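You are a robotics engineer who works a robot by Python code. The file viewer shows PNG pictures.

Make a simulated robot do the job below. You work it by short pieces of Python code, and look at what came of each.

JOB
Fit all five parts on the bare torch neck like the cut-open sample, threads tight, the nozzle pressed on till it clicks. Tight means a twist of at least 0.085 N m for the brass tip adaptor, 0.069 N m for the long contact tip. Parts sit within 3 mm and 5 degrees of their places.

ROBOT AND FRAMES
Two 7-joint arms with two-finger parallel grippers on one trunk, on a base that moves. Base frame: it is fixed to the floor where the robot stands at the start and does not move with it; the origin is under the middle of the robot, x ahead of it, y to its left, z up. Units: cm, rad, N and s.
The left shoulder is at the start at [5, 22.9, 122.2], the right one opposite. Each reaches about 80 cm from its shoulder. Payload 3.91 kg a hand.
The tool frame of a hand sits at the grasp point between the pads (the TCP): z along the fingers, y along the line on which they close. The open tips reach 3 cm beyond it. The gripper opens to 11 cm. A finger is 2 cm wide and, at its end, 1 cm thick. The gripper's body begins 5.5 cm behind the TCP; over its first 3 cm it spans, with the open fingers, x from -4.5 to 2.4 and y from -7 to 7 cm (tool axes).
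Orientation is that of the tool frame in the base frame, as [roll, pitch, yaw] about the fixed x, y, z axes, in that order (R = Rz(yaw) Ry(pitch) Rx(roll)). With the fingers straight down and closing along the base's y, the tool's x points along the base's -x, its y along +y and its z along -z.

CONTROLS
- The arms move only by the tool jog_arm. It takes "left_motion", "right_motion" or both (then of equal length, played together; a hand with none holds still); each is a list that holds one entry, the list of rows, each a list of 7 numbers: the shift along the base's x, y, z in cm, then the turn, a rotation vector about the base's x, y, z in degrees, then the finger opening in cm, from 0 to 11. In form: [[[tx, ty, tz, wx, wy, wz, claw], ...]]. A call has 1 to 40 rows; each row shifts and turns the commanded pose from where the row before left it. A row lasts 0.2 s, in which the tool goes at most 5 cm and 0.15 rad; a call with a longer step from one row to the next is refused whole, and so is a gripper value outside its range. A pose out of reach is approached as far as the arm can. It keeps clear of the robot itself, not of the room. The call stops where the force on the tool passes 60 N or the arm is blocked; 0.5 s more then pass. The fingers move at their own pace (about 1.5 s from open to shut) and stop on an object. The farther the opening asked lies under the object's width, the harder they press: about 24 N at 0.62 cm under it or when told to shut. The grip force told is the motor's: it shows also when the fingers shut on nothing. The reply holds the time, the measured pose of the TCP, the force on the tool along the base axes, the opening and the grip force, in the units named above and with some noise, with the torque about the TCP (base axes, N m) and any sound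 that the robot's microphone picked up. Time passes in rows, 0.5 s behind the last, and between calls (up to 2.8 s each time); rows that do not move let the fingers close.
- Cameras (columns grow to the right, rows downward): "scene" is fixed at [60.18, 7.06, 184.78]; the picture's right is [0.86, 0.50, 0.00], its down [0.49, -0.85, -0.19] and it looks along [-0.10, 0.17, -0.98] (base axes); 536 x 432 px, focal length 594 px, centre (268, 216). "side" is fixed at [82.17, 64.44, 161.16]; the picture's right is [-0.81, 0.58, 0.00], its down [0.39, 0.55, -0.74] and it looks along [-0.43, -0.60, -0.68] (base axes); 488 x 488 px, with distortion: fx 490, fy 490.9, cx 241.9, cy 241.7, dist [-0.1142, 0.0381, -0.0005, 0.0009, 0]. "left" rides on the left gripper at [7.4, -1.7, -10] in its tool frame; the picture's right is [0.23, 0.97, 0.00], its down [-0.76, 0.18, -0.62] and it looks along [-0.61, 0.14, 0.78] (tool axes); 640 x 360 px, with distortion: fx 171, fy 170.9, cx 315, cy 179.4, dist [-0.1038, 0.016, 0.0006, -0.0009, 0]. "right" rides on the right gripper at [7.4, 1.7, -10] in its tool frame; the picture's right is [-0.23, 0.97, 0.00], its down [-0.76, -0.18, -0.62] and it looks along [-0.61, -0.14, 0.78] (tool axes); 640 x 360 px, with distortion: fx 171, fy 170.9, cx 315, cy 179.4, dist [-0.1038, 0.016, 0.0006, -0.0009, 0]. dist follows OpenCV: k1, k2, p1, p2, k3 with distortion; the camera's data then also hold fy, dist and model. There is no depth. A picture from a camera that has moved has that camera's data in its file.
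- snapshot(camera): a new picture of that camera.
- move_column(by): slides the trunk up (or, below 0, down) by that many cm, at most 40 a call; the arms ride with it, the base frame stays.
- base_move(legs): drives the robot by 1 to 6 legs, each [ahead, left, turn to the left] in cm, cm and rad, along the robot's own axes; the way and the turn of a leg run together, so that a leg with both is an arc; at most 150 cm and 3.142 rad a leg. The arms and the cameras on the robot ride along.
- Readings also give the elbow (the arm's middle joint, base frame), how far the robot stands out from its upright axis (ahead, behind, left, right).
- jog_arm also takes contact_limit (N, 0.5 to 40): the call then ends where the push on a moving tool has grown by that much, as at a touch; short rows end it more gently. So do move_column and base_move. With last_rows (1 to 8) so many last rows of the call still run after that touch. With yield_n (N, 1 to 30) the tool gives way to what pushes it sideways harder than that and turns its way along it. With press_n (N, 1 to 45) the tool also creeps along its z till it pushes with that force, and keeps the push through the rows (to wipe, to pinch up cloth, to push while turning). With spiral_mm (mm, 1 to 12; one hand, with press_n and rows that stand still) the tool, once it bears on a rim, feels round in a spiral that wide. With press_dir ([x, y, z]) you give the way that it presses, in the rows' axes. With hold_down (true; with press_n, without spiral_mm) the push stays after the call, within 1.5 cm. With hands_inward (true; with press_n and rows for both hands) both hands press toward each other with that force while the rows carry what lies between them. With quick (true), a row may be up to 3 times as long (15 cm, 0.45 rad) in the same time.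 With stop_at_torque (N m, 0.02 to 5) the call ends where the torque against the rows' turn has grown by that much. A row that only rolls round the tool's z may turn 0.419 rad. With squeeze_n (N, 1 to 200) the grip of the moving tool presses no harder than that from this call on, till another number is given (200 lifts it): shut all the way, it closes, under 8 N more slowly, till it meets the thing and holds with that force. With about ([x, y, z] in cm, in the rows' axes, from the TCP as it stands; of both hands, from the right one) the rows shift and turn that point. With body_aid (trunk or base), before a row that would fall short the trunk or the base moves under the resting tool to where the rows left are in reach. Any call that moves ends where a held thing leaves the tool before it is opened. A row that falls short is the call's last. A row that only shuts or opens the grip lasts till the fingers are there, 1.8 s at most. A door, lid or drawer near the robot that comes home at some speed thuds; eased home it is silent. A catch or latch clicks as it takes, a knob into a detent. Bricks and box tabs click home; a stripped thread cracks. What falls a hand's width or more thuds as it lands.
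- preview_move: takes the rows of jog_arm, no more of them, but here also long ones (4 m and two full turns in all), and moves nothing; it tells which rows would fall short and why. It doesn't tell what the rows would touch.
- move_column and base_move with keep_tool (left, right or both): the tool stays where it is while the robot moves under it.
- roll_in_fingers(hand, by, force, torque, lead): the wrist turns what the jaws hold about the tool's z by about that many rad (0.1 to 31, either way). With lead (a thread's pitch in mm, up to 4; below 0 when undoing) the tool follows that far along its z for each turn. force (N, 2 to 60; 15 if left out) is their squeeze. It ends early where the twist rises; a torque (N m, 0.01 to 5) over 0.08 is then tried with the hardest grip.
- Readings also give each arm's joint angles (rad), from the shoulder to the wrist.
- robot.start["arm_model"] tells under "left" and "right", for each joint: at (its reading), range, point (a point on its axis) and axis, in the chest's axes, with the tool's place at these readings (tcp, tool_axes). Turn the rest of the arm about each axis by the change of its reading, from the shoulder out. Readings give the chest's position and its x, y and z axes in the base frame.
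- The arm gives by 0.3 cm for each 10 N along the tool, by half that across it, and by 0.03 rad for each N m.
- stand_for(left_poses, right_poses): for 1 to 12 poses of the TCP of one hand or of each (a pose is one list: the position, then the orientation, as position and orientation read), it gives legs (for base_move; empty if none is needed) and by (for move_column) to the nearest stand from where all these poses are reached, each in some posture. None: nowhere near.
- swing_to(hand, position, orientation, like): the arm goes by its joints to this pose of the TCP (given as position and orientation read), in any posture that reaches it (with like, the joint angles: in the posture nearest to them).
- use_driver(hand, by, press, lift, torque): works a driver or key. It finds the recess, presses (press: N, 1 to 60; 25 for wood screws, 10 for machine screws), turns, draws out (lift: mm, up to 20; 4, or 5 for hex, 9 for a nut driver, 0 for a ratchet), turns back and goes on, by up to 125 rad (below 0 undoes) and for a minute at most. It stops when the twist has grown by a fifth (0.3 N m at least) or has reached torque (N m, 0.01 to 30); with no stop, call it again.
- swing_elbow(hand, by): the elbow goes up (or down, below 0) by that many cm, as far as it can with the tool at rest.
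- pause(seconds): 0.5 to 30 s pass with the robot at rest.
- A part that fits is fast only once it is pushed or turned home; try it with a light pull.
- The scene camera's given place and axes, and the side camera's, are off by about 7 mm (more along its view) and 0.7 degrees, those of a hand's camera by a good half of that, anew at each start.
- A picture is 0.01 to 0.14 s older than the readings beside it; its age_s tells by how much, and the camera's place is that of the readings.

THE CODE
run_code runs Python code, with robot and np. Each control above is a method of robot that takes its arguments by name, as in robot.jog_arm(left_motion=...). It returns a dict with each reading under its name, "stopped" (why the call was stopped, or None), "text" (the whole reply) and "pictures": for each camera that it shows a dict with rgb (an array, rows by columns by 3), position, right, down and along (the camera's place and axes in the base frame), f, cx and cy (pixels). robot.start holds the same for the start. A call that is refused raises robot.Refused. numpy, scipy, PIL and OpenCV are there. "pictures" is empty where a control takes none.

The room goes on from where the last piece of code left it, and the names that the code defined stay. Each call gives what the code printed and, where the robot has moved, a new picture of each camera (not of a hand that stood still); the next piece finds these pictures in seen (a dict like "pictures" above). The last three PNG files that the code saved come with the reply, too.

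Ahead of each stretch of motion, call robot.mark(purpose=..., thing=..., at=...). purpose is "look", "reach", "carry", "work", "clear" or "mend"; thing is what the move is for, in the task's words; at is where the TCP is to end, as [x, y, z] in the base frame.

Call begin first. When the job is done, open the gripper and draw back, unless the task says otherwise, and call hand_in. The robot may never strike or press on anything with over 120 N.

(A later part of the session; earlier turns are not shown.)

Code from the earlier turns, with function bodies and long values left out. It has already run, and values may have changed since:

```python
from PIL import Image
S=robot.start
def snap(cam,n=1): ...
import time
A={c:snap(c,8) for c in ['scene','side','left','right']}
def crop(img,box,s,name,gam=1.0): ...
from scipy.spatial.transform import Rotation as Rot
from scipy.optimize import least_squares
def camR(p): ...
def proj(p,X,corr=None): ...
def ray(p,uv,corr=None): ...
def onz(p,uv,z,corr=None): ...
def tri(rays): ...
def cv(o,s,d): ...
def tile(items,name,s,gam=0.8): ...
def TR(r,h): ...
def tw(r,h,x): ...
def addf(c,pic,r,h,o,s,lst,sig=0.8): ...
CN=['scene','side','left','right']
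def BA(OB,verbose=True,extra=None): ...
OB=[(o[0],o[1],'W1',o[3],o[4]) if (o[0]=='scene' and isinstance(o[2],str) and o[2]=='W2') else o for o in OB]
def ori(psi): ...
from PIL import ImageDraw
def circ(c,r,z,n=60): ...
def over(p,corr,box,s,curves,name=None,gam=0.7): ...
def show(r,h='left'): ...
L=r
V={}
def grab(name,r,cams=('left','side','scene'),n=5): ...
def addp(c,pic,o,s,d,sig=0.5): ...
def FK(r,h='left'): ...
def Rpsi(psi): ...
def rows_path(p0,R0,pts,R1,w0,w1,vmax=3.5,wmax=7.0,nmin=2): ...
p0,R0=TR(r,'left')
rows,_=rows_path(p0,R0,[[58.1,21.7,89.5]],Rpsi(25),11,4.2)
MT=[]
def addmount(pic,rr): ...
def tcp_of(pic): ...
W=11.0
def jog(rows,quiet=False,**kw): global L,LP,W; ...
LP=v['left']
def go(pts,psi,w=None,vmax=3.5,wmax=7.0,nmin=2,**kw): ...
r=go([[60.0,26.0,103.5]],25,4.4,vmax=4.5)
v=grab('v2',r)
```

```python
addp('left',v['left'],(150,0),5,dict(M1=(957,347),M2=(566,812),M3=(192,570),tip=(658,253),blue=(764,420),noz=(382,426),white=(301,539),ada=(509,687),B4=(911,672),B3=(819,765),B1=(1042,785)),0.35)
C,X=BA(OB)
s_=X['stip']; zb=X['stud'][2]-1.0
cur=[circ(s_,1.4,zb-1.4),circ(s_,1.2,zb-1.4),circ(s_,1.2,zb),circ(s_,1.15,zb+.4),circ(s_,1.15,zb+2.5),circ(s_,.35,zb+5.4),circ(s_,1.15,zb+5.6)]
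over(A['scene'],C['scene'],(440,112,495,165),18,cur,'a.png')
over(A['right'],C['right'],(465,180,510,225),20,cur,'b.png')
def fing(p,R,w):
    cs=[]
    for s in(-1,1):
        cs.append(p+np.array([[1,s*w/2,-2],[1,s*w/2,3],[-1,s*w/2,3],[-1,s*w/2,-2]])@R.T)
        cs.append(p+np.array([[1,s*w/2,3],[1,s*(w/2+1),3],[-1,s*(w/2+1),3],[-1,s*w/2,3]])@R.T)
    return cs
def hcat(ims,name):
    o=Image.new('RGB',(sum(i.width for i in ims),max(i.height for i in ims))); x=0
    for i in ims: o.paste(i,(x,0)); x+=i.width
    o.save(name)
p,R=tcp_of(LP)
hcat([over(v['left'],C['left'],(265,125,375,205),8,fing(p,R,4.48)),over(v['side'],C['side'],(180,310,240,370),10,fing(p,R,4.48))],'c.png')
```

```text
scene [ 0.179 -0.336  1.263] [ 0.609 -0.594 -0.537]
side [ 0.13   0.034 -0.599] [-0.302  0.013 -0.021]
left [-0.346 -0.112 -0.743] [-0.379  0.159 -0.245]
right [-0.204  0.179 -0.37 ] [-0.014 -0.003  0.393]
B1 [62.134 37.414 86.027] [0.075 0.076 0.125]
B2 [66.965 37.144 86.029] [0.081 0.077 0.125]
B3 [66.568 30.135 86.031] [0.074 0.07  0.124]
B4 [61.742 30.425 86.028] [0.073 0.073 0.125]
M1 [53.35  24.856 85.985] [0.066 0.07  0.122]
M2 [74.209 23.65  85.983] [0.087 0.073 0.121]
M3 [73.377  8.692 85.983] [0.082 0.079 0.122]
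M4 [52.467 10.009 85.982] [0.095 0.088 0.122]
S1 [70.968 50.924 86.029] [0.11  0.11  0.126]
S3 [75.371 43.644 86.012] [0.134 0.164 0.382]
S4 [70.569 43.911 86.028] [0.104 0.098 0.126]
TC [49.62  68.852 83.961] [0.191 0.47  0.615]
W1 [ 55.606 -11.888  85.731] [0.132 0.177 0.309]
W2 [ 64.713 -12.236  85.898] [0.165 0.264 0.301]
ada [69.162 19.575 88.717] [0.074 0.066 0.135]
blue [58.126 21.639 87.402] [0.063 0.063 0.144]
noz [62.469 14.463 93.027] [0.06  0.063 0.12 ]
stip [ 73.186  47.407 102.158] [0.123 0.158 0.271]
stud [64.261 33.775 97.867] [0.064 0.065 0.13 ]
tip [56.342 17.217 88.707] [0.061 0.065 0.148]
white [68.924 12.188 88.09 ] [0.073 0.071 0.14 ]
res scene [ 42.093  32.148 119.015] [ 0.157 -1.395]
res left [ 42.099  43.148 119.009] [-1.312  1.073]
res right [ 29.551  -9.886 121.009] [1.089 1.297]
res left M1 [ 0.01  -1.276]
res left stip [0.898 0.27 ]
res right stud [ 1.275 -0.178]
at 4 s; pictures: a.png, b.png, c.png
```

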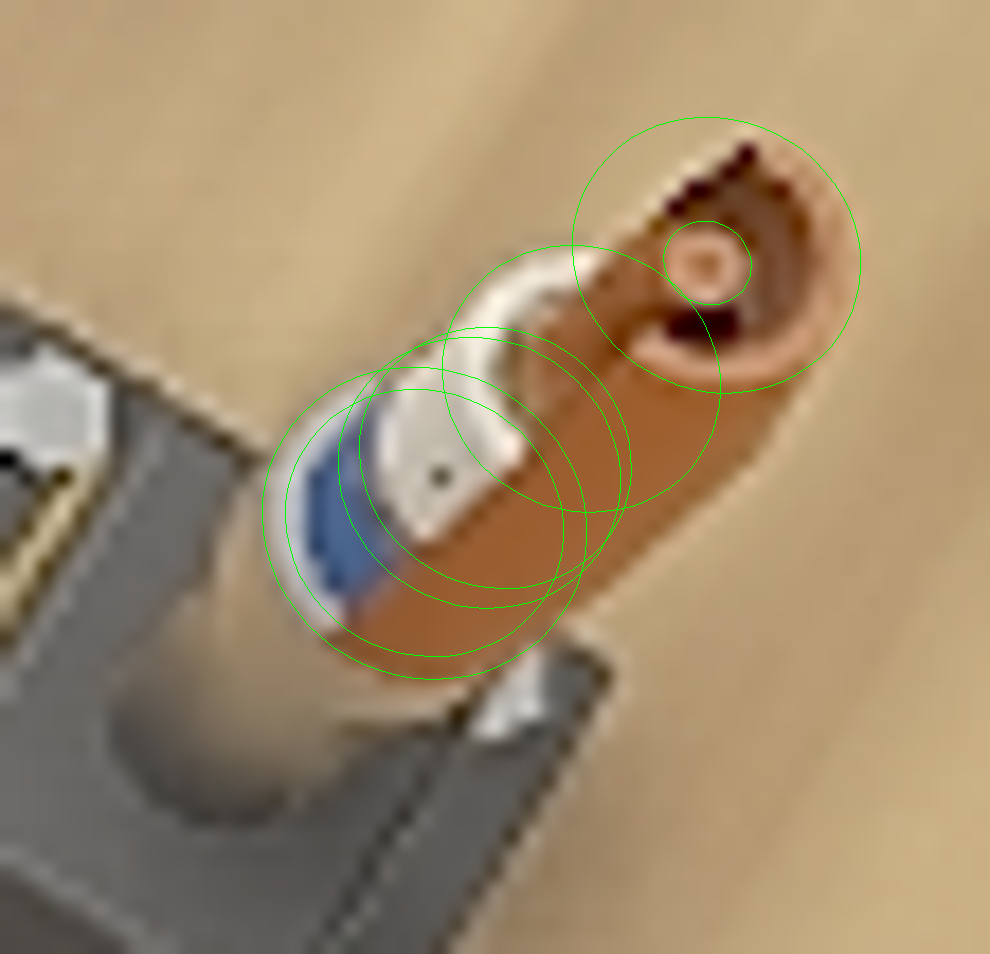

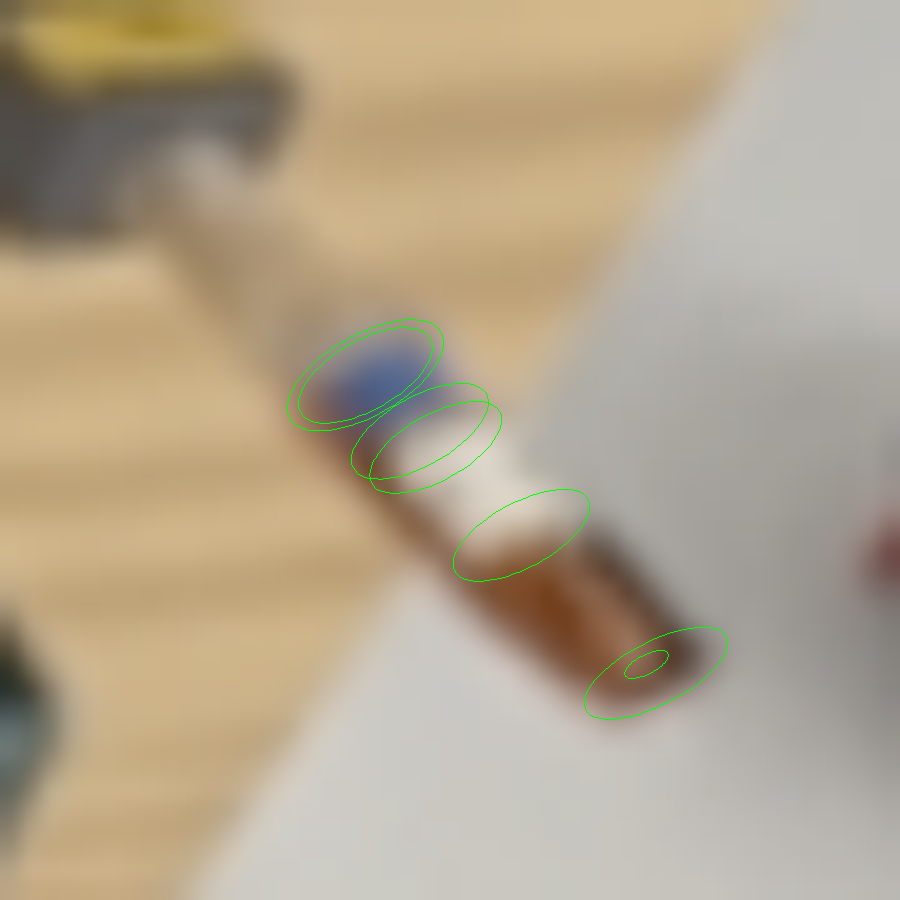

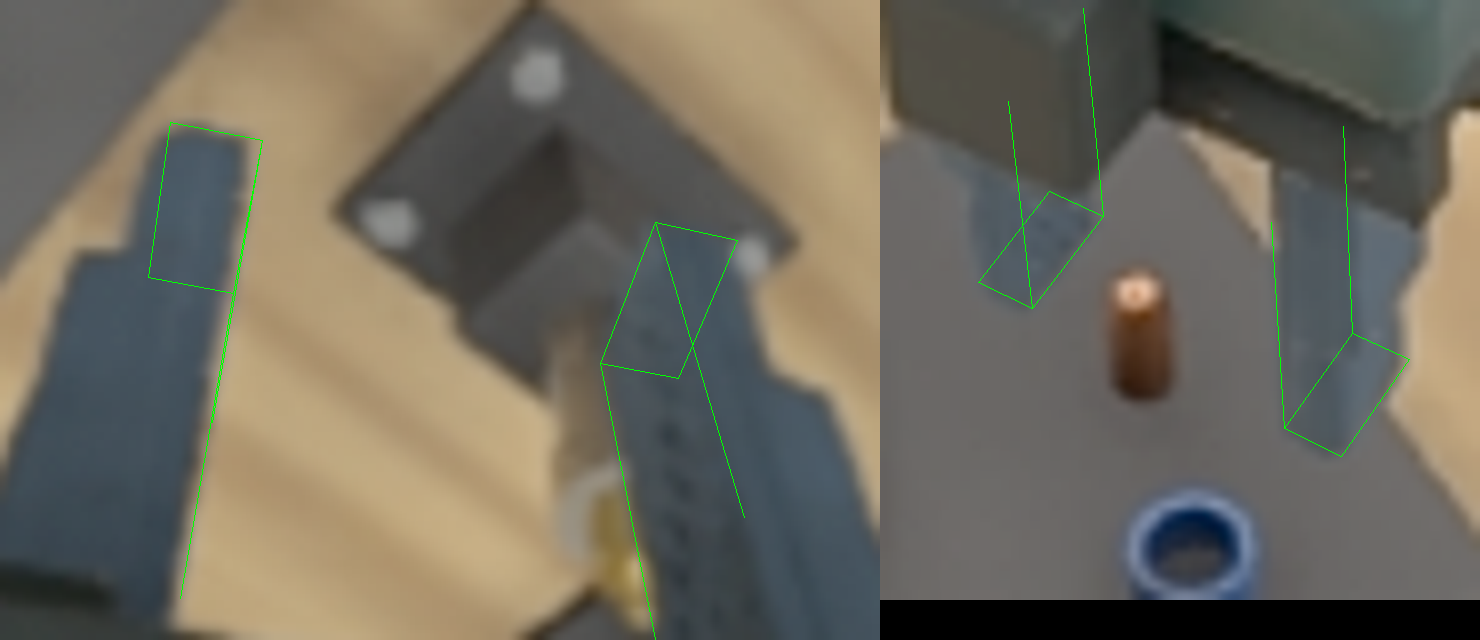

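```python
b=X['blue']
r=go([[b[0],b[1],96],[b[0],b[1],91.2]],25,4.4)
v=grab('v3',r)
p,R=tcp_of(LP); zm=X['M1'][2]
def parts():
    return [circ(X['blue'],1.15,zm+1.4),circ(X['blue'],.88,zm+1.4),circ(X['white'],1.12,zm+2.1),circ(X['ada'],.68,zm+2.7),circ(X['ada'],1.1,zm+.35),circ(X['tip'],.35,zm+2.7),circ(X['noz'],1.12,zm+7)]
crop(v['left']['rgb'],(130,60,400,210),6,'a.png',0.7)
hcat([over(v['left'],C['left'],(245,100,375,205),7,fing(p,R,4.48)+parts()),over(v['side'],C['side'],(180,330,240,390),10,fing(p,R,4.48)+parts())],'c.png')
```

```text
t 5.5 stop None | p [57.83 21.55 91.34] psi 25.01 zaxis [ 0.059 -0.263] F [0.0, -0.1, -0.1] T [0.02, 0.01, 0.0] w 4.48 g 0.1 q [-1.1, 2.47, 0.541, 2.136, 1.524, -0.775, 1.731]
   cam-tcp [57.878 21.675 91.376] psi 24.94 [ 0.114 -0.184]
    ["left joints allow a turn about the tool's z of: [4.712, -1.222]"]
at 6 s; pictures: scene, left, side, a.png, c.png
```

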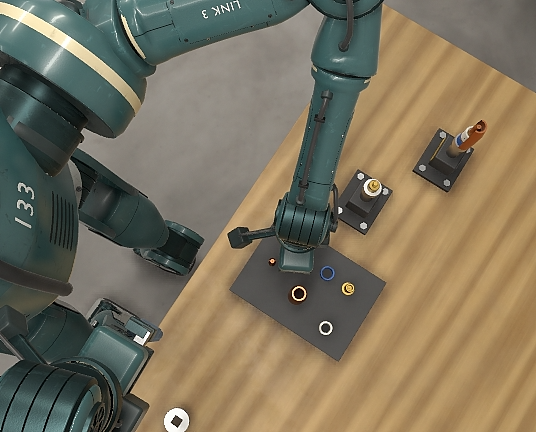

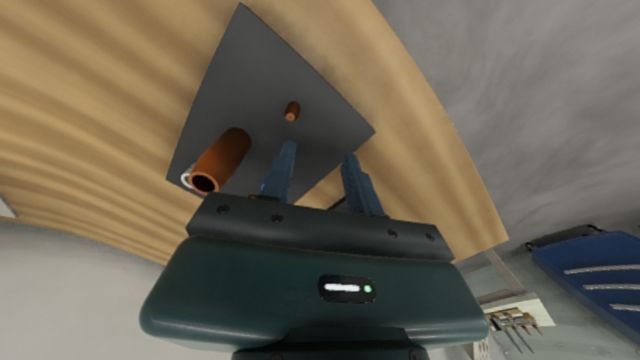

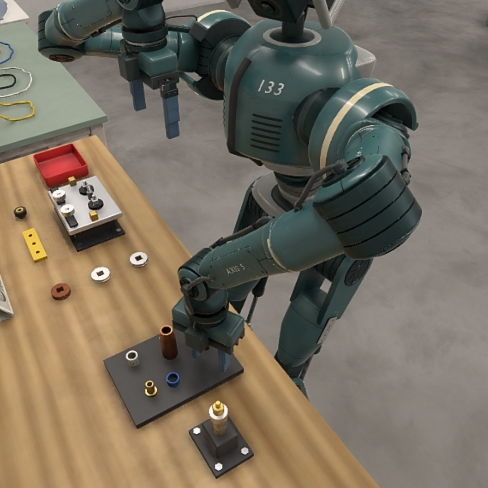

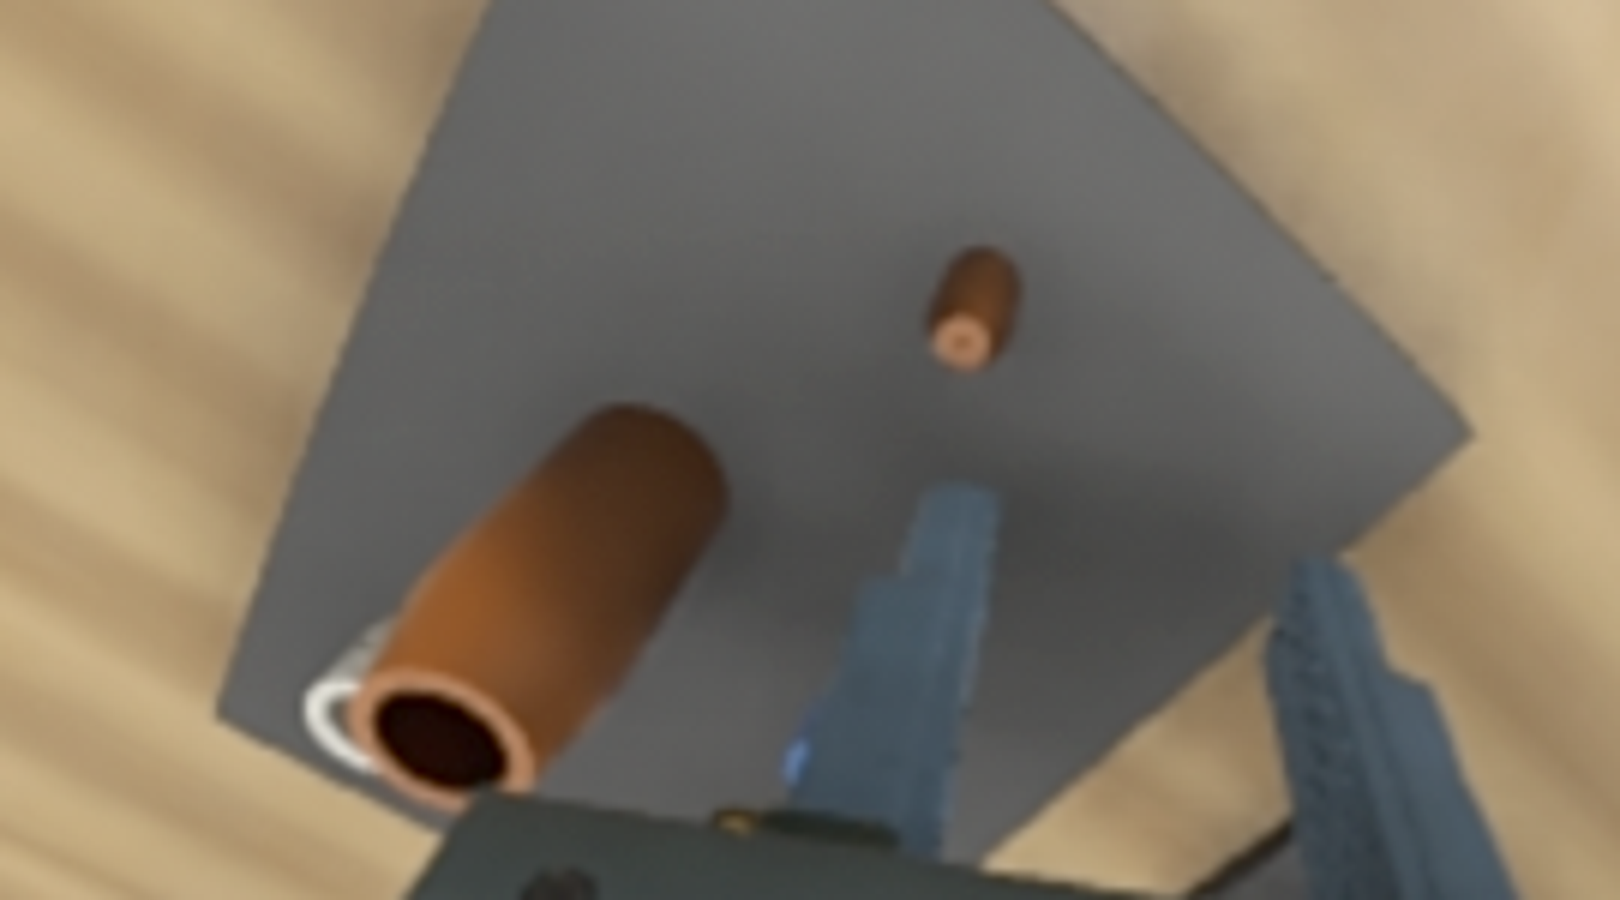

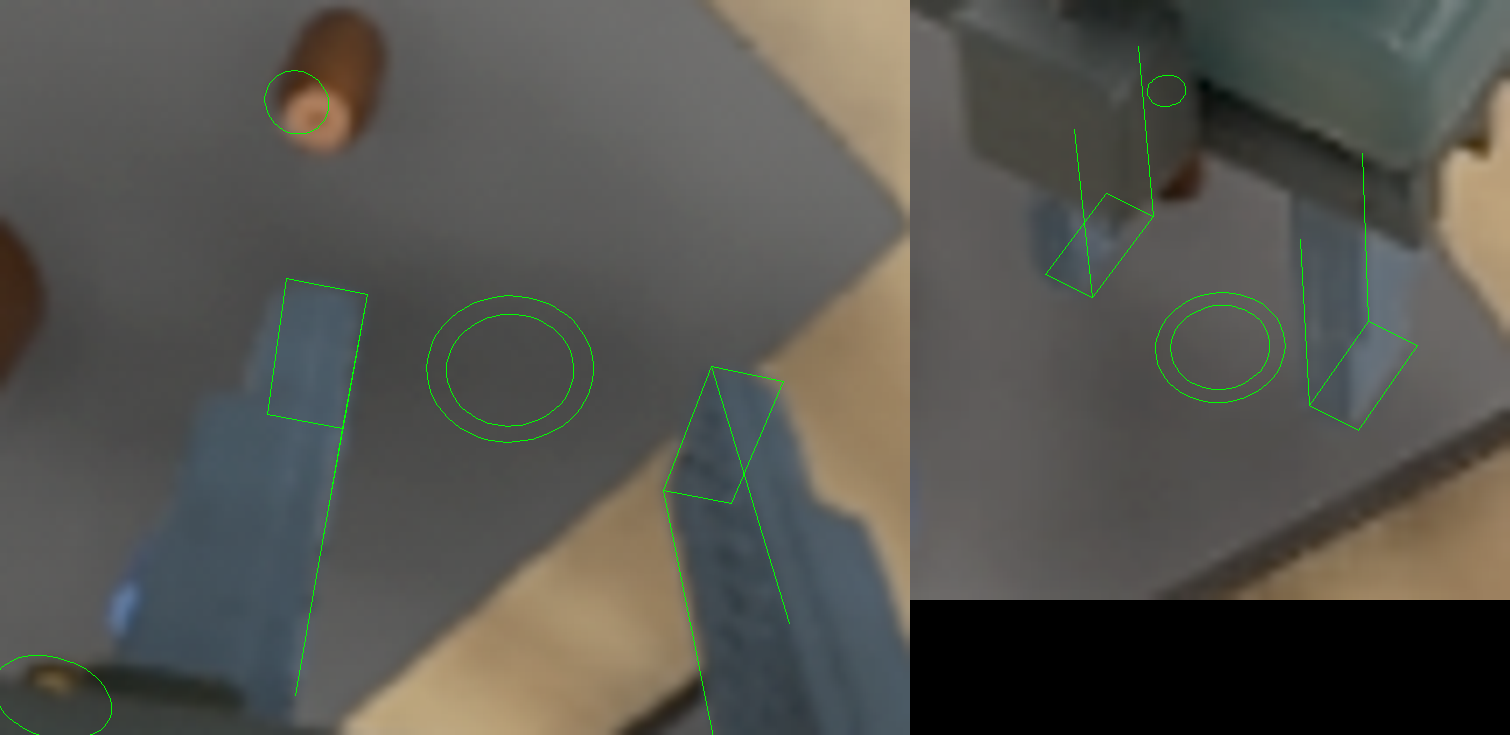

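```python
over(v['scene'],C['scene'],(255,245,375,345),10,parts(),'a.png')
over(v['side'],C['side'],(115,315,235,435),10,parts(),'b.png')
over(v['left'],C['left'],(150,0,400,210),6,parts(),'c.png')
print(v['left']['position'],LP['position'],seen['left']['position'],r['text'])
```

```text
[ 52.04  17.03 101.4 ] [ 52.04  17.03 101.4 ] [ 52.04  17.03 101.4 ] t: 5.5
left_position: [57.83, 21.55, 91.34]
left_orientation: [-3.137, -0.001, -2.705]
left_contact_force: [0.0, -0.1, -0.1]
left_ft_torque: [0.02, 0.01, 0.0]
left_gripper_width: 4.48
left_gripper_force: 0.1
left_joint angles: [-1.1, 2.47, 0.541, 2.136, 1.524, -0.775, 1.731]
left_elbow: [50.25, 41.3, 131.79]
right_position: [50.58, -4.66, 124.04]
right_orientation: [3.141, -0.001, 3.136]
right_contact_force: [0.3, 0.9, 0.0]
right_ft_torque: [0.0, -0.01, -0.02]
right_gripper_width: 11.01
right_gripper_force: 0.0
right_joint angles: [1.799, 0.318, -1.049, 1.993, -1.089, 1.993, -1.3]
right_elbow: [55.71, -31.18, 130.02]
left joints allow a turn about the tool's z of: [4.712, -1.222]
trunk travel left (down, up): [-44.1, 6.2]
robot x, y, heading: [22.21, 0.03, -0.006]
stands out: [40.5, 29.5, 48.6, 37.4]
chest position: [22.03, -0.04, 122.09]
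chest axes: [[1.0, -0.0054, 0.0], [0.0054, 1.0, -0.0002], [0.0, 0.0002, 1.0]]
at 6 s; pictures: a.png, b.png, c.png
```

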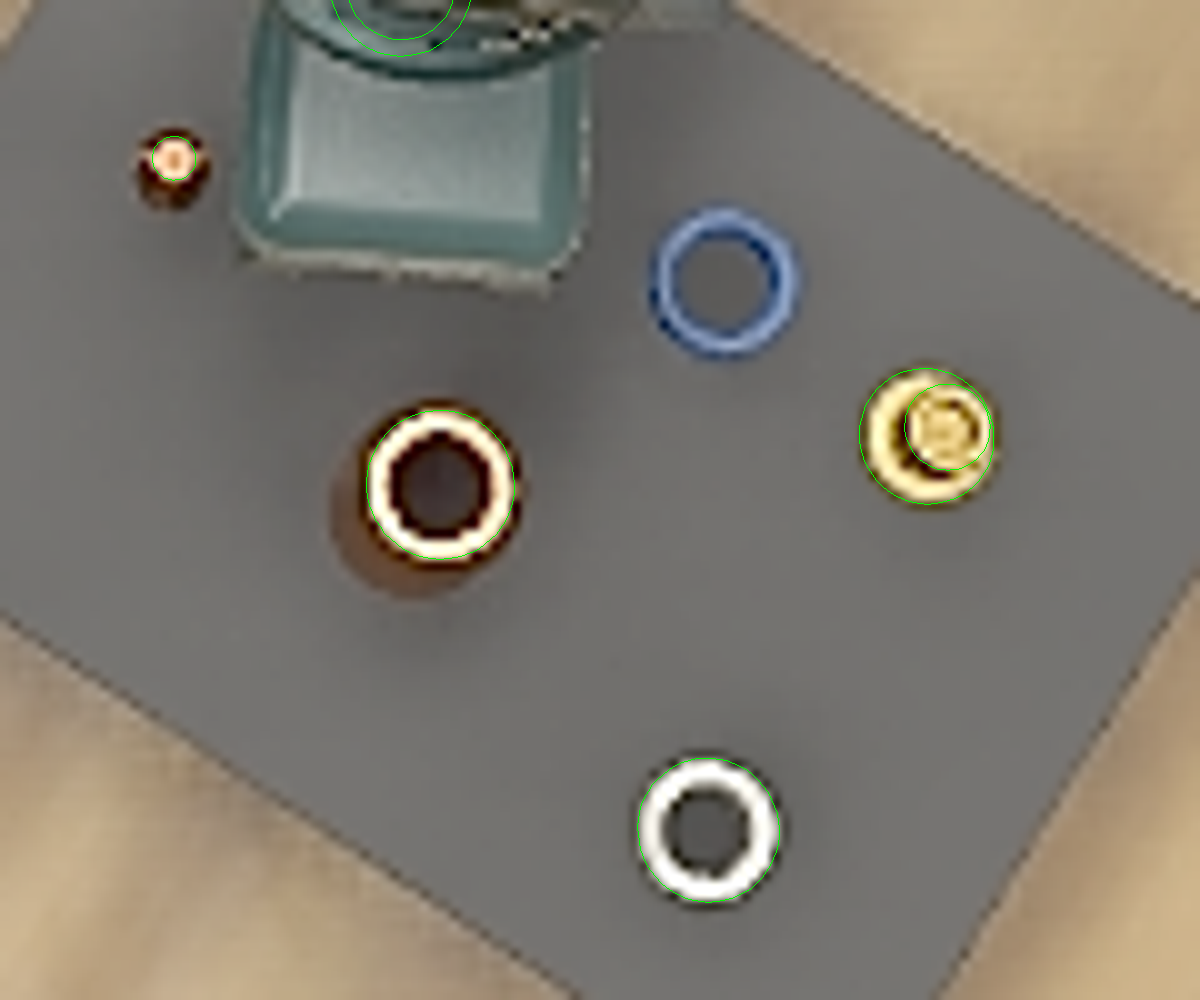

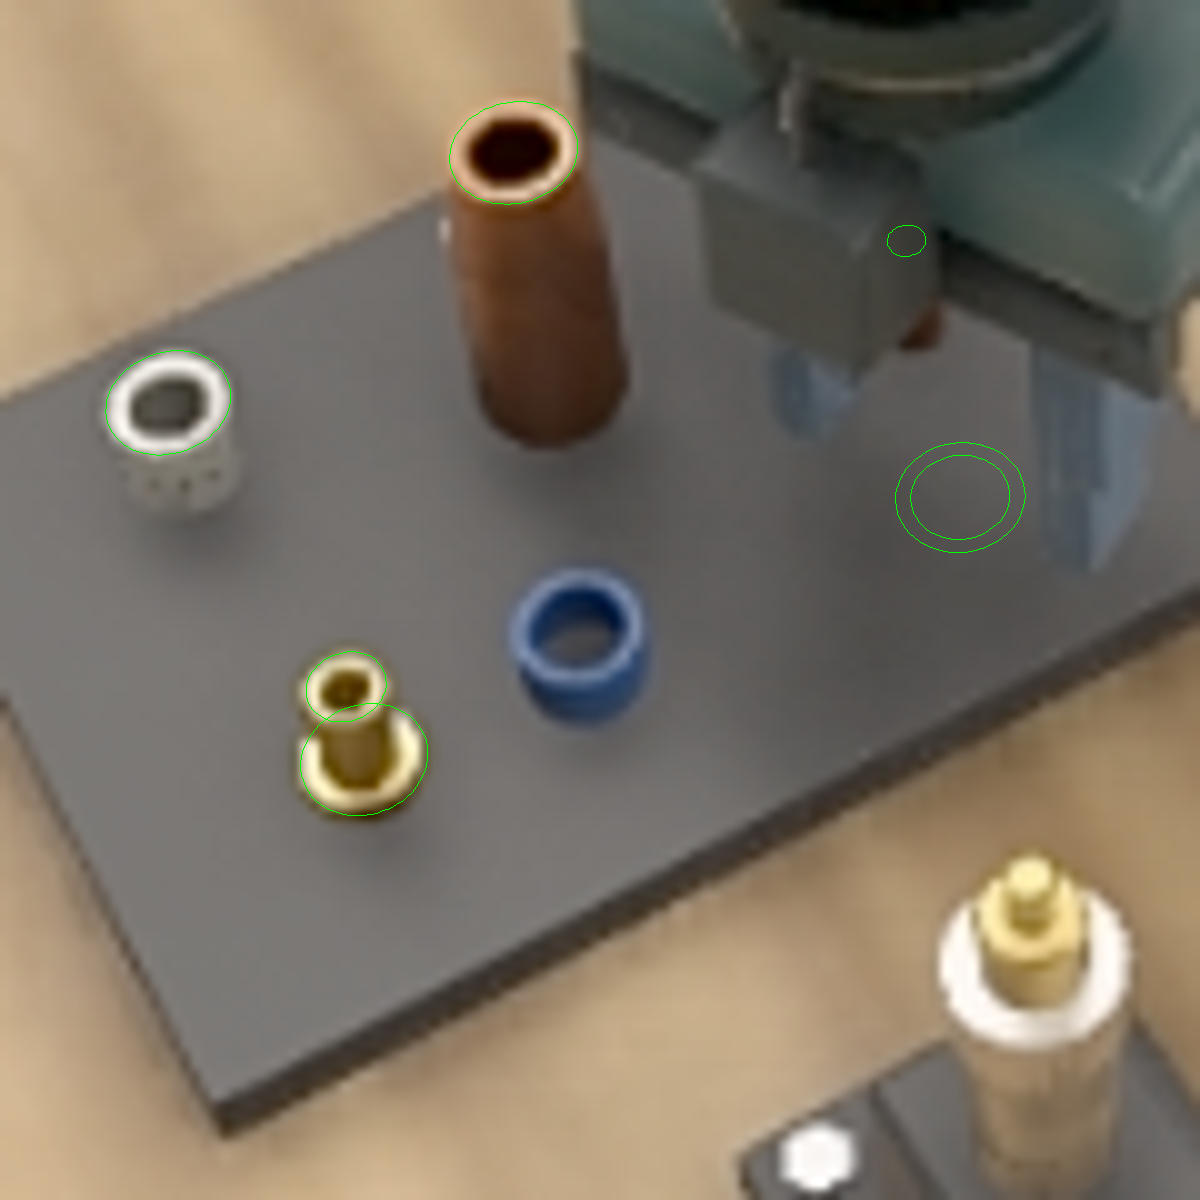

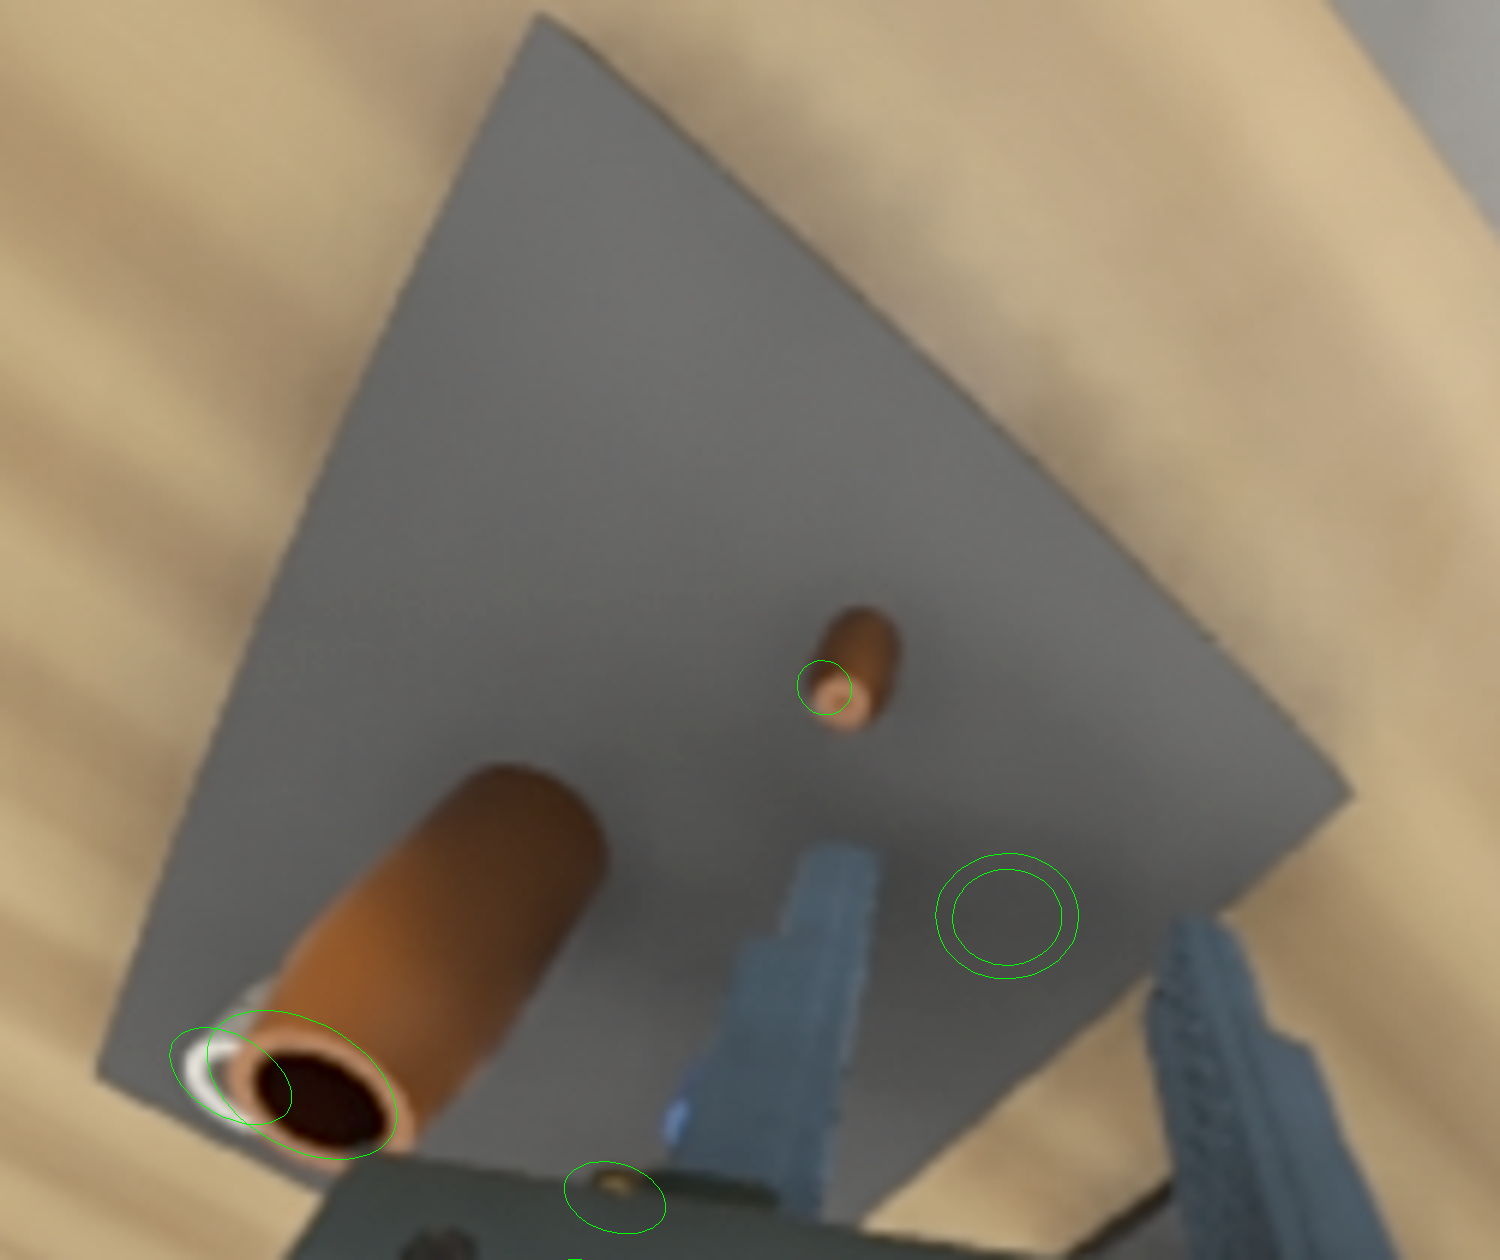

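```python
from scipy.ndimage import map_coordinates
MT0=(np.mean([m[0] for m in MT],0),Rot.from_matrix([m[1] for m in MT]).mean().as_matrix()); print([m[0] for m in MT])
def tcp_of(pic):
    R=camR(pic).T@MT0[1].T; return pic['position']-R@MT0[0],R
TP=dict(LP); TP['position']=MT0[0]; TP['right'],TP['down'],TP['along']=MT0[1].T   # camera in tool frame
def edge_pts(pic,uvs,rad=3.0,chan=None):
    img=pic['f64']; out=[]
    tan=np.gradient(uvs,axis=0); tan/=np.linalg.norm(tan,axis=1)[:,None]; nrm=np.c_[-tan[:,1],tan[:,0]]
    ts=np.arange(-rad-1,rad+1.01,.1)
    for uv,n,t in zip(uvs,nrm,tan):
        pr=0
        for o in(-.7,0,.7):
            q=uv+o*t+ts[:,None]*n-.5
            pr=pr+np.array([map_coordinates(img[max(0,int(uv[1])-12):int(uv[1])+13,max(0,int(uv[0])-12):int(uv[0])+13,k],[q[:,1]-max(0,int(uv[1])-12),q[:,0]-max(0,int(uv[0])-12)],order=3,mode='nearest') for k in range(3)]).T/3
        d=pr[20:]-pr[:-20]; g=np.linalg.norm(d,axis=1) if chan is None else d@np.array(chan); i=np.argmax(g)
        out.append((uv+ts[10+i]*n,n,g[i] if 0<i<len(g)-1 else 0))
    return out
def flines(w,g):
    dy,zt,hx=g; ls=[]; zs=np.linspace(-1.5,2.5,12); 
    for s in(-1,1):
        y=s*(w/2+dy)
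        ls.append(np.c_[np.full(4,hx),y+s*np.linspace(.25,.7,4),np.full(4,zt)])
        if s*(y-(-2.2))>0.6:
            ls.append(np.c_[np.linspace(.6,-.6,6),np.full(6,y),np.full(6,zt)])
            ls.append(np.c_[np.full(12,-hx),np.full(12,y),np.linspace(0,2.6,12)])
        else: ls.append(np.c_[np.full(12,hx),np.full(12,y),zs])
    return ls
EP=[]; g0=np.array([.05,3,1]); ims=[]
for nm,w in [('v1',11.02),('v2',4.48),('v3',4.48)]:
    pic=V[nm]['left']; q=dict(TP); q['rgb']=pic['rgb']
    im=over(q,C['left'],(220,120,420,220),7,flines(w,g0)); d=ImageDraw.Draw(im)
    for li,l in enumerate(flines(w,g0)):
        for j,(uv,n,g) in enumerate(edge_pts(pic,proj(TP,l,C['left']))):
            if g>20:
                EP.append((w,li,j,uv,n)); a=(uv-(220,120))*7; d.ellipse([*(a-2),*(a+2)],fill='red')
    ims.append(im)
for i,im in enumerate(ims): im.save('abc'[i]+'.png')
def fres(c,g):
    cache={w:[proj(TP,l,c) for l in flines(w,g)] for w in {e[0] for e in EP}}
    return np.array([(cache[w][li][j]-uv)@n for w,li,j,uv,n in EP])
s=least_squares(lambda x:np.r_[fres(x[:6],x[6:])/.4,x[:6]/[.3,.3,.5,.005,.005,.005],(x[6:]-[0,3,1])/[.2,.05,.05]],np.r_[C['left'],g0],loss='soft_l1')
print(s.x[:3],np.degrees(s.x[3:6]),s.x[6:],np.sqrt(np.diag(np.linalg.inv(s.jac.T@s.jac)))); print(np.round(fres(s.x[:6],s.x[6:]),1))
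```

```text
[array([  7.219,  -1.73 , -10.023]), array([  7.23 ,  -1.856, -10.029]), array([ 7.374, -1.872, -9.986]), array([  7.168,  -1.694, -10.045])]
[-0.446 -0.185 -0.702] [-0.    -0.274 -0.327] [0.013 3.    0.954] [0.045 0.075 0.061 0.005 0.003 0.002 0.013 0.05  0.013]
[ 0.3 -0.1  0.1  0.4  0.   0.1  0.1  0.2 -0.1 -0.1  0.2  0.3  0.3 -0.   0.   0.3 -0.  -0.2  0.1  0.2 -0.  -0.1 -0.   0.1  0.2 -0.1 -0.1 -0.1 -0.
 -0.  -0.   0.1  0.1  0.   0.2  0.   0.1  0.  -0.1 -0.1  0.1 -0.   0.2  0.1  0.2  0.2 -0.2 -0.   0.3  0.2  0.3  0.5  0.3  0.   0.3  0.  -0.1  0.2
  0.4  0.6  0.1  0.1 -0.  -0.1 -0.2 -0.1 -0.1 -0.2 -0.1  0.3  0.2  0.1  0.1  0.2 -0.8 -0.9 -0.5 -0.9 -0.7 -0.4 -0.3  0.1 -0.4 -0.1 -0.1  0.1  2.4
  2.6  0.5  0.2  0.1  0.2 -0.  -0.1  0.   0.  -0.1 -0.3 -0.   0.2 -0.  -0.2]
at 6 s; pictures: a.png, b.png, c.png
```

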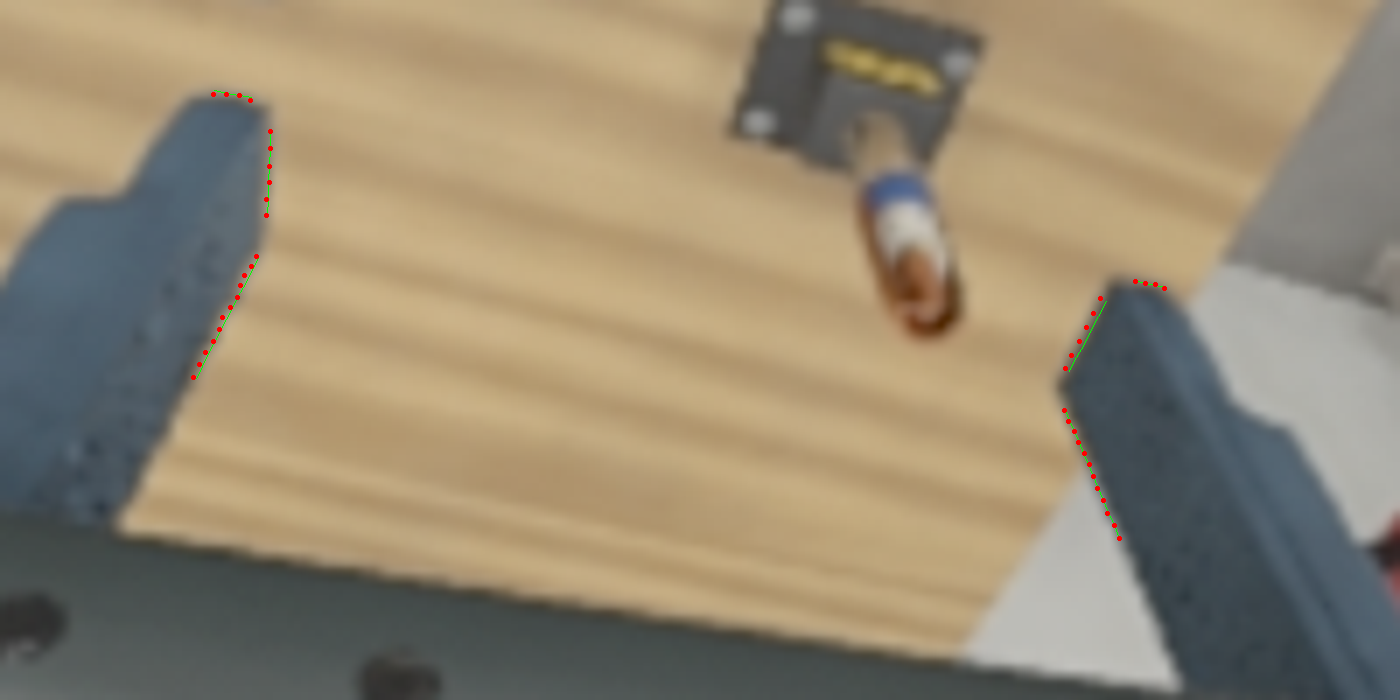

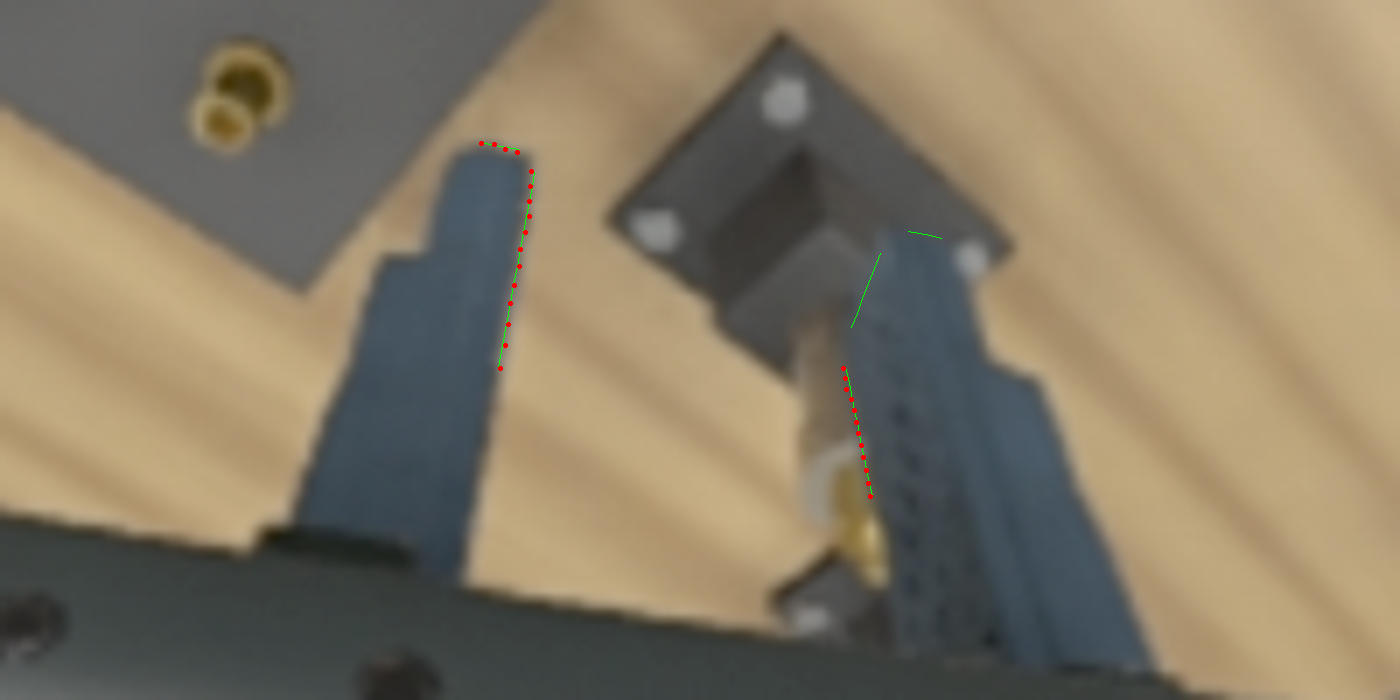

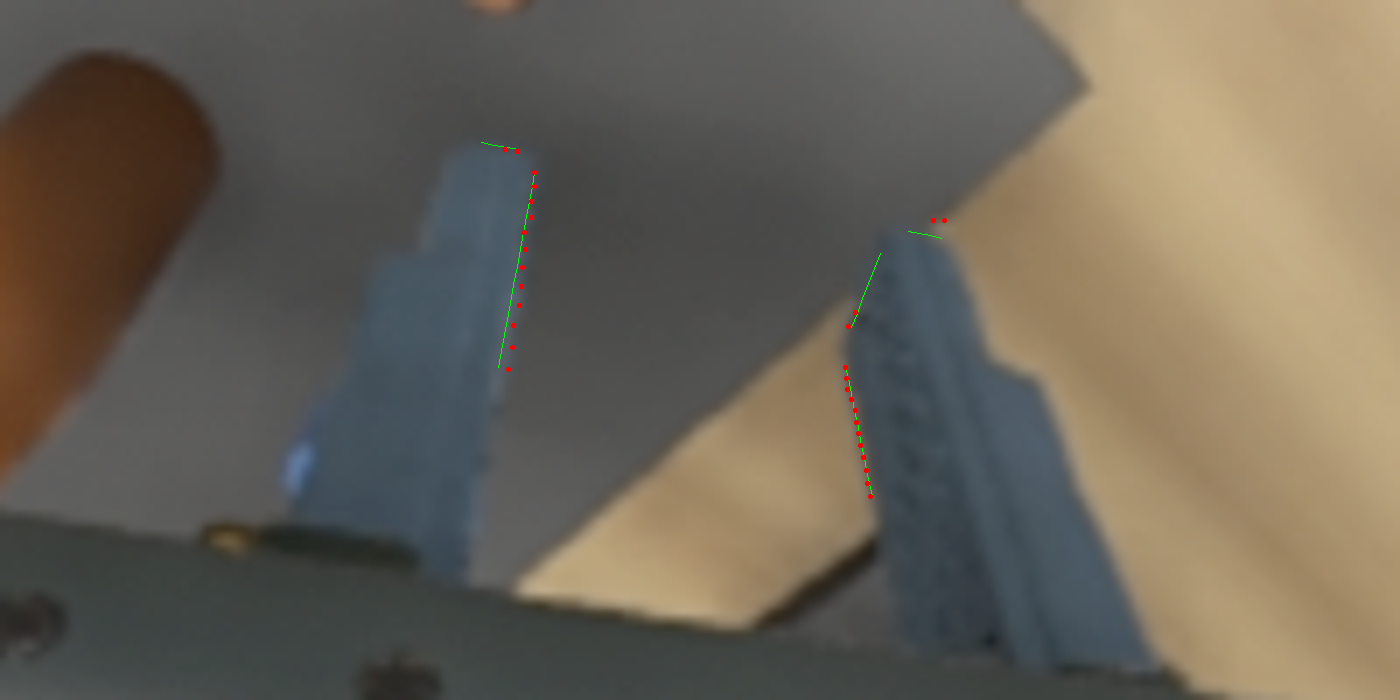

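```python
V['v0']={**A,'r':S}
addp('left',V['v3']['left'],(150,0),6,dict(M4=(540,9),M1=(1356,794),M3=(94,1076),tip=(841,702),noz=(321,1098)),0.4)
addp('scene',V['v3']['scene'],(255,245),10,dict(blue2=(727,281)),0.3); addp('side',V['v3']['side'],(115,315),10,dict(blue2=(577,626)),0.3)
FO=[]  # left finger corners seen by fixed cameras: (cam, view, xtool, uv, sig)
OB2=[]
for o in OB:
    if isinstance(o[2],str): OB2.append(o); continue
    if o[0]=='left': continue
    if o[2][1]<15: OB2.append((o[0],o[1],o[2],o[3],2.0 if o[0]!='right' else o[4])); continue
    nm='v0' if o[2][0]<50 else 'v1'; p,R=TR(V[nm]['r'],'left'); FO.append((o[0],nm,R.T@(o[2]-p),o[3],o[4]))
def addfo(c,nm,o,s,lst,sig=0.7):
    for x,uv in lst: FO.append((c,nm,np.array(x,float),(o[0]+uv[0]/s,o[1]+uv[1]/s),sig))
addfo('side','v2',(180-88,310),10,[((-1,-2.24,3),(1030,313)),((-1,2.24,3),(1283,432)),((-1,3.24,3),(1340,460))],1.0)
addfo('side','v3',(115,315),10,[((-1,-2.24,3),(815,447)),((-1,2.24,3),(1040,552)),((-1,3.24,3),(1093,578))],1.0)
def BA2(verbose=True,extra=None,sp=0.12,sr=0.004):
    cnt={}
    for o in OB2:
        if isinstance(o[2],str): cnt[o[2]]=cnt.get(o[2],0)+1
    keys=sorted(k for k in cnt if cnt[k]>1)
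    vid={id(V[n]['left']):n for n in V}; views=sorted({vid[id(o[1])] for o in OB2 if o[0]=='left'}|{o[1] for o in FO})
    NP={n:tcp_of(V[n]['left']) for n in views}
    nk=24+3*len(keys)
    x0=np.r_[np.concatenate([C[c] for c in CN]),np.concatenate([X[k] if k in X else tri([ray(o[1],o[3],C[o[0]]) for o in OB2 if isinstance(o[2],str) and o[2]==k])[0] for k in keys]),np.zeros(6*len(views)),0,3,.96]
    use=[o for o in OB2 if not isinstance(o[2],str) or o[2] in keys]
    G={}
    for o in use: G.setdefault((o[0],id(o[1])),[]).append(o)
    def un(x): return {c:x[6*i:6*i+6] for i,c in enumerate(CN)},{k:x[24+3*i:27+3*i] for i,k in enumerate(keys)},{n:x[nk+6*i:nk+6*i+6] for i,n in enumerate(views)},x[-3:]
    def f(x,rep=False):
        C,X,E,g=un(x); r=[]
        for (c,pid),os_ in G.items():
            Q=np.array([X[o[2]] if isinstance(o[2],str) else o[2] for o in os_])
            if c=='left':
                n=vid[pid]; Q=NP[n][0]+Rot.from_rotvec(-E[n][3:]).apply(Q-NP[n][0]-E[n][:3])
            e=proj(os_[0][1],Q,C[c])-np.array([o[3] for o in os_]); r.append((e/np.array([o[4] for o in os_])[:,None]).ravel())
            if rep:
                for o,ee in zip(os_,e):
                    if np.linalg.norm(ee)>1.5*o[4]: print('res',c,vid.get(pid),o[2],ee)
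        for c,n,xt,uv,sg in FO:
            e=proj(A[c],NP[n][0]+E[n][:3]+Rot.from_rotvec(E[n][3:]).apply(NP[n][1]@xt),C[c])[0]-uv; r.append(e/sg)
            if rep and np.linalg.norm(e)>1.5*sg: print('resF',c,n,xt,e)
        for c in CN: r.append(C[c]/((1 if c in('scene','side') else .55)*np.array([.5,.5,.9,.009,.009,.009])))
        for n in views: r.append(E[n]/np.array([sp]*3+[sr]*3))
        for gp in (['M1','M2','M3','M4'],['B1','B2','B3','B4','S1','S4','S3']):
            z=np.array([X[k][2] for k in gp if k in X]); r.append((z-z.mean())/.02)
        r.append(fres(C['left'],g)/.6); r.append((g-[0,3,1])/[.1,.05,.05]); r.append([(X['blue'][2]-X['blue2'][2])/.02])
        if extra: r.append(extra(C,X,E))
        return np.concatenate(r)
    s=least_squares(f,x0,loss='soft_l1',f_scale=1.5,x_scale='jac'); Cn,Xn,E,g=un(s.x)
    sd=np.sqrt(np.diag(np.linalg.inv(s.jac.T@s.jac))); Cs,Xs,Es,_=un(sd)
    if verbose:
        for c in CN: print(c,Cn[c][:3],np.degrees(Cn[c][3:]))
        for k in keys: print(k,Xn[k],Xs[k])
        for n in views: print(n,'dp',E[n][:3],'dr',np.degrees(E[n][3:]),'read-cam',np.array(V[n]['r']['left_position'])-NP[n][0])
        print(g); f(s.x,True)
    return Cn,Xn,E
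t0=time.time(); C,X,E=BA2(); print(time.time()-t0)
```

```text
scene [ 0.089 -0.091  1.519] [ 0.379 -0.698 -0.46 ]
side [ 0.041  0.033 -0.43 ] [-0.289 -0.068  0.082]
left [-0.398 -0.101 -0.756] [-0.209 -0.086 -0.32 ]
right [-0.252  0.188 -0.37 ] [-0.047 -0.214  0.271]
B1 [62.098 37.509 86.273] [0.095 0.098 0.13 ]
B2 [66.908 37.247 86.275] [0.101 0.1   0.13 ]
B3 [66.516 30.263 86.277] [0.095 0.092 0.13 ]
B4 [61.707 30.541 86.274] [0.092 0.092 0.131]
M1 [53.37  25.004 86.197] [0.08  0.085 0.121]
M2 [74.119 23.816 86.193] [0.107 0.095 0.121]
M3 [73.295  8.958 86.192] [0.107 0.1   0.121]
M4 [52.475 10.186 86.191] [0.083 0.09  0.122]
S1 [70.887 51.01  86.275] [0.129 0.137 0.131]
S3 [75.27  43.741 86.275] [0.129 0.126 0.131]
S4 [70.49  44.007 86.275] [0.123 0.123 0.131]
TC [49.589 68.792 84.423] [0.198 0.457 0.612]
W1 [ 55.628 -11.584  85.835] [0.139 0.175 0.277]
W2 [ 64.678 -11.983  85.975] [0.18  0.268 0.305]
ada [69.099 19.742 88.889] [0.094 0.088 0.14 ]
blue [58.119 21.789 87.626] [0.082 0.082 0.129]
blue2 [65.016 20.206 87.627] [0.089 0.089 0.129]
noz [62.448 14.618 93.095] [0.08  0.077 0.109]
stip [ 73.071  47.365 102.473] [0.135 0.161 0.26 ]
stud [64.227 33.854 98.005] [0.083 0.087 0.127]
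tip [56.36  17.388 88.936] [0.077 0.077 0.13 ]
white [68.868 12.402 88.244] [0.096 0.094 0.148]
v0 dp [ 0.029 -0.083  0.004] dr [-0.044  0.037 -0.03 ] read-cam [-0.01  -0.062  0.01 ]
v1 dp [-0.028  0.005  0.09 ] dr [-0.094  0.192 -0.041] read-cam [-0.024  0.062 -0.014]
v2 dp [-0.007  0.036 -0.011] dr [ 0.068 -0.055  0.007] read-cam [0.079 0.139 0.04 ]
v3 dp [ 0.056 -0.114 -0.01 ] dr [-0.075 -0.043 -0.011] read-cam [-0.048 -0.125 -0.036]
[0.014 2.971 0.955]
res left v0 M4 [-0.773 -0.729]
res right None [ 29.551  -9.886 121.009] [0.879 1.404]
res left v1 M1 [ 0.019 -0.994]
res left v1 stud [-0.813  0.046]
res right None stud [ 1.049 -0.284]
resF scene v0 [-1.  -5.5  3. ] [ 0.16  -1.245]
4.020930767059326
at 6 s; pictures: none, as the robot has not moved
```

```python
# tracked pose: last pose found by sight plus the rows since
p,R=tcp_of(V['v3']['left']); CP=p+E['v3'][:3]; CR=Rot.from_rotvec(E['v3'][3:]).as_matrix()@R
_jog=jog
def jog(rows,**kw):
    global CP,CR
    r=_jog(rows,**kw)
    for q in rows: CP=CP+q[:3]; CR=Rot.from_rotvec(np.radians(q[3:6])).as_matrix()@CR
    print('   tracked',CP); return r
def go(pts,psi,w=None,vmax=3.5,wmax=7.0,nmin=2,pre=[],post=[],**kw):
    rows,_=rows_path(CP,CR,pts,Rpsi(psi) if np.isscalar(psi) else psi,pre[-1][6] if pre else W,W if w is None else w,vmax,wmax,nmin)
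    return jog(pre+rows+post,**kw)
b=X['blue2']
robot.mark(purpose='reach',thing='blue insulator ring',at=[b[0],b[1],89.5])
r=go([[61.8,22.6,92.3],[b[0],b[1],91.3]],25,4.4,vmax=2.5)
v=grab('v4',r)
def parts():
    zm=X['M1'][2]
    return [circ(X['blue2'],1.15,zm+1.42),circ(X['blue2'],.88,zm+1.42),circ(X['white'],1.12,zm+2.05),circ(X['ada'],.68,zm+2.7),circ(X['ada'],1.1,zm+.35),circ(X['tip'],.35,zm+2.73),circ(X['noz'],1.1,zm+6.9)]
over(v['left'],C['left'],(170,60,410,210),6,parts(),'a.png')
over(v['side'],C['side'],(115,315,235,435),10,parts()+fing(CP,CR,4.48),'b.png')
```

```text
t 7.0 stop None | p [64.62 20.79 91.57] psi 25.01 zaxis [-0.17  -0.042] F [0.1, 0.7, 0.2] T [0.01, 0.04, -0.01] w 4.48 g 0.0 q [-1.162, 2.56, 0.609, 1.881, 1.751, -0.798, 1.497]
   cam-tcp [64.416 20.69  91.488] psi 25.01 [-0.144 -0.198]
    ['left hand out of reach, approached as far as the arm can: row 5 (row 5: joint 1, 2 at its end (1 is at the shoulder); short by 0.8 cm and 0.0 rad)', "left joints allow a turn about the tool's z of: [4.363, -1.396]"]
   tracked [65.016 20.206 91.3  ]
at 7 s; pictures: scene, left, side, a.png, b.png
```

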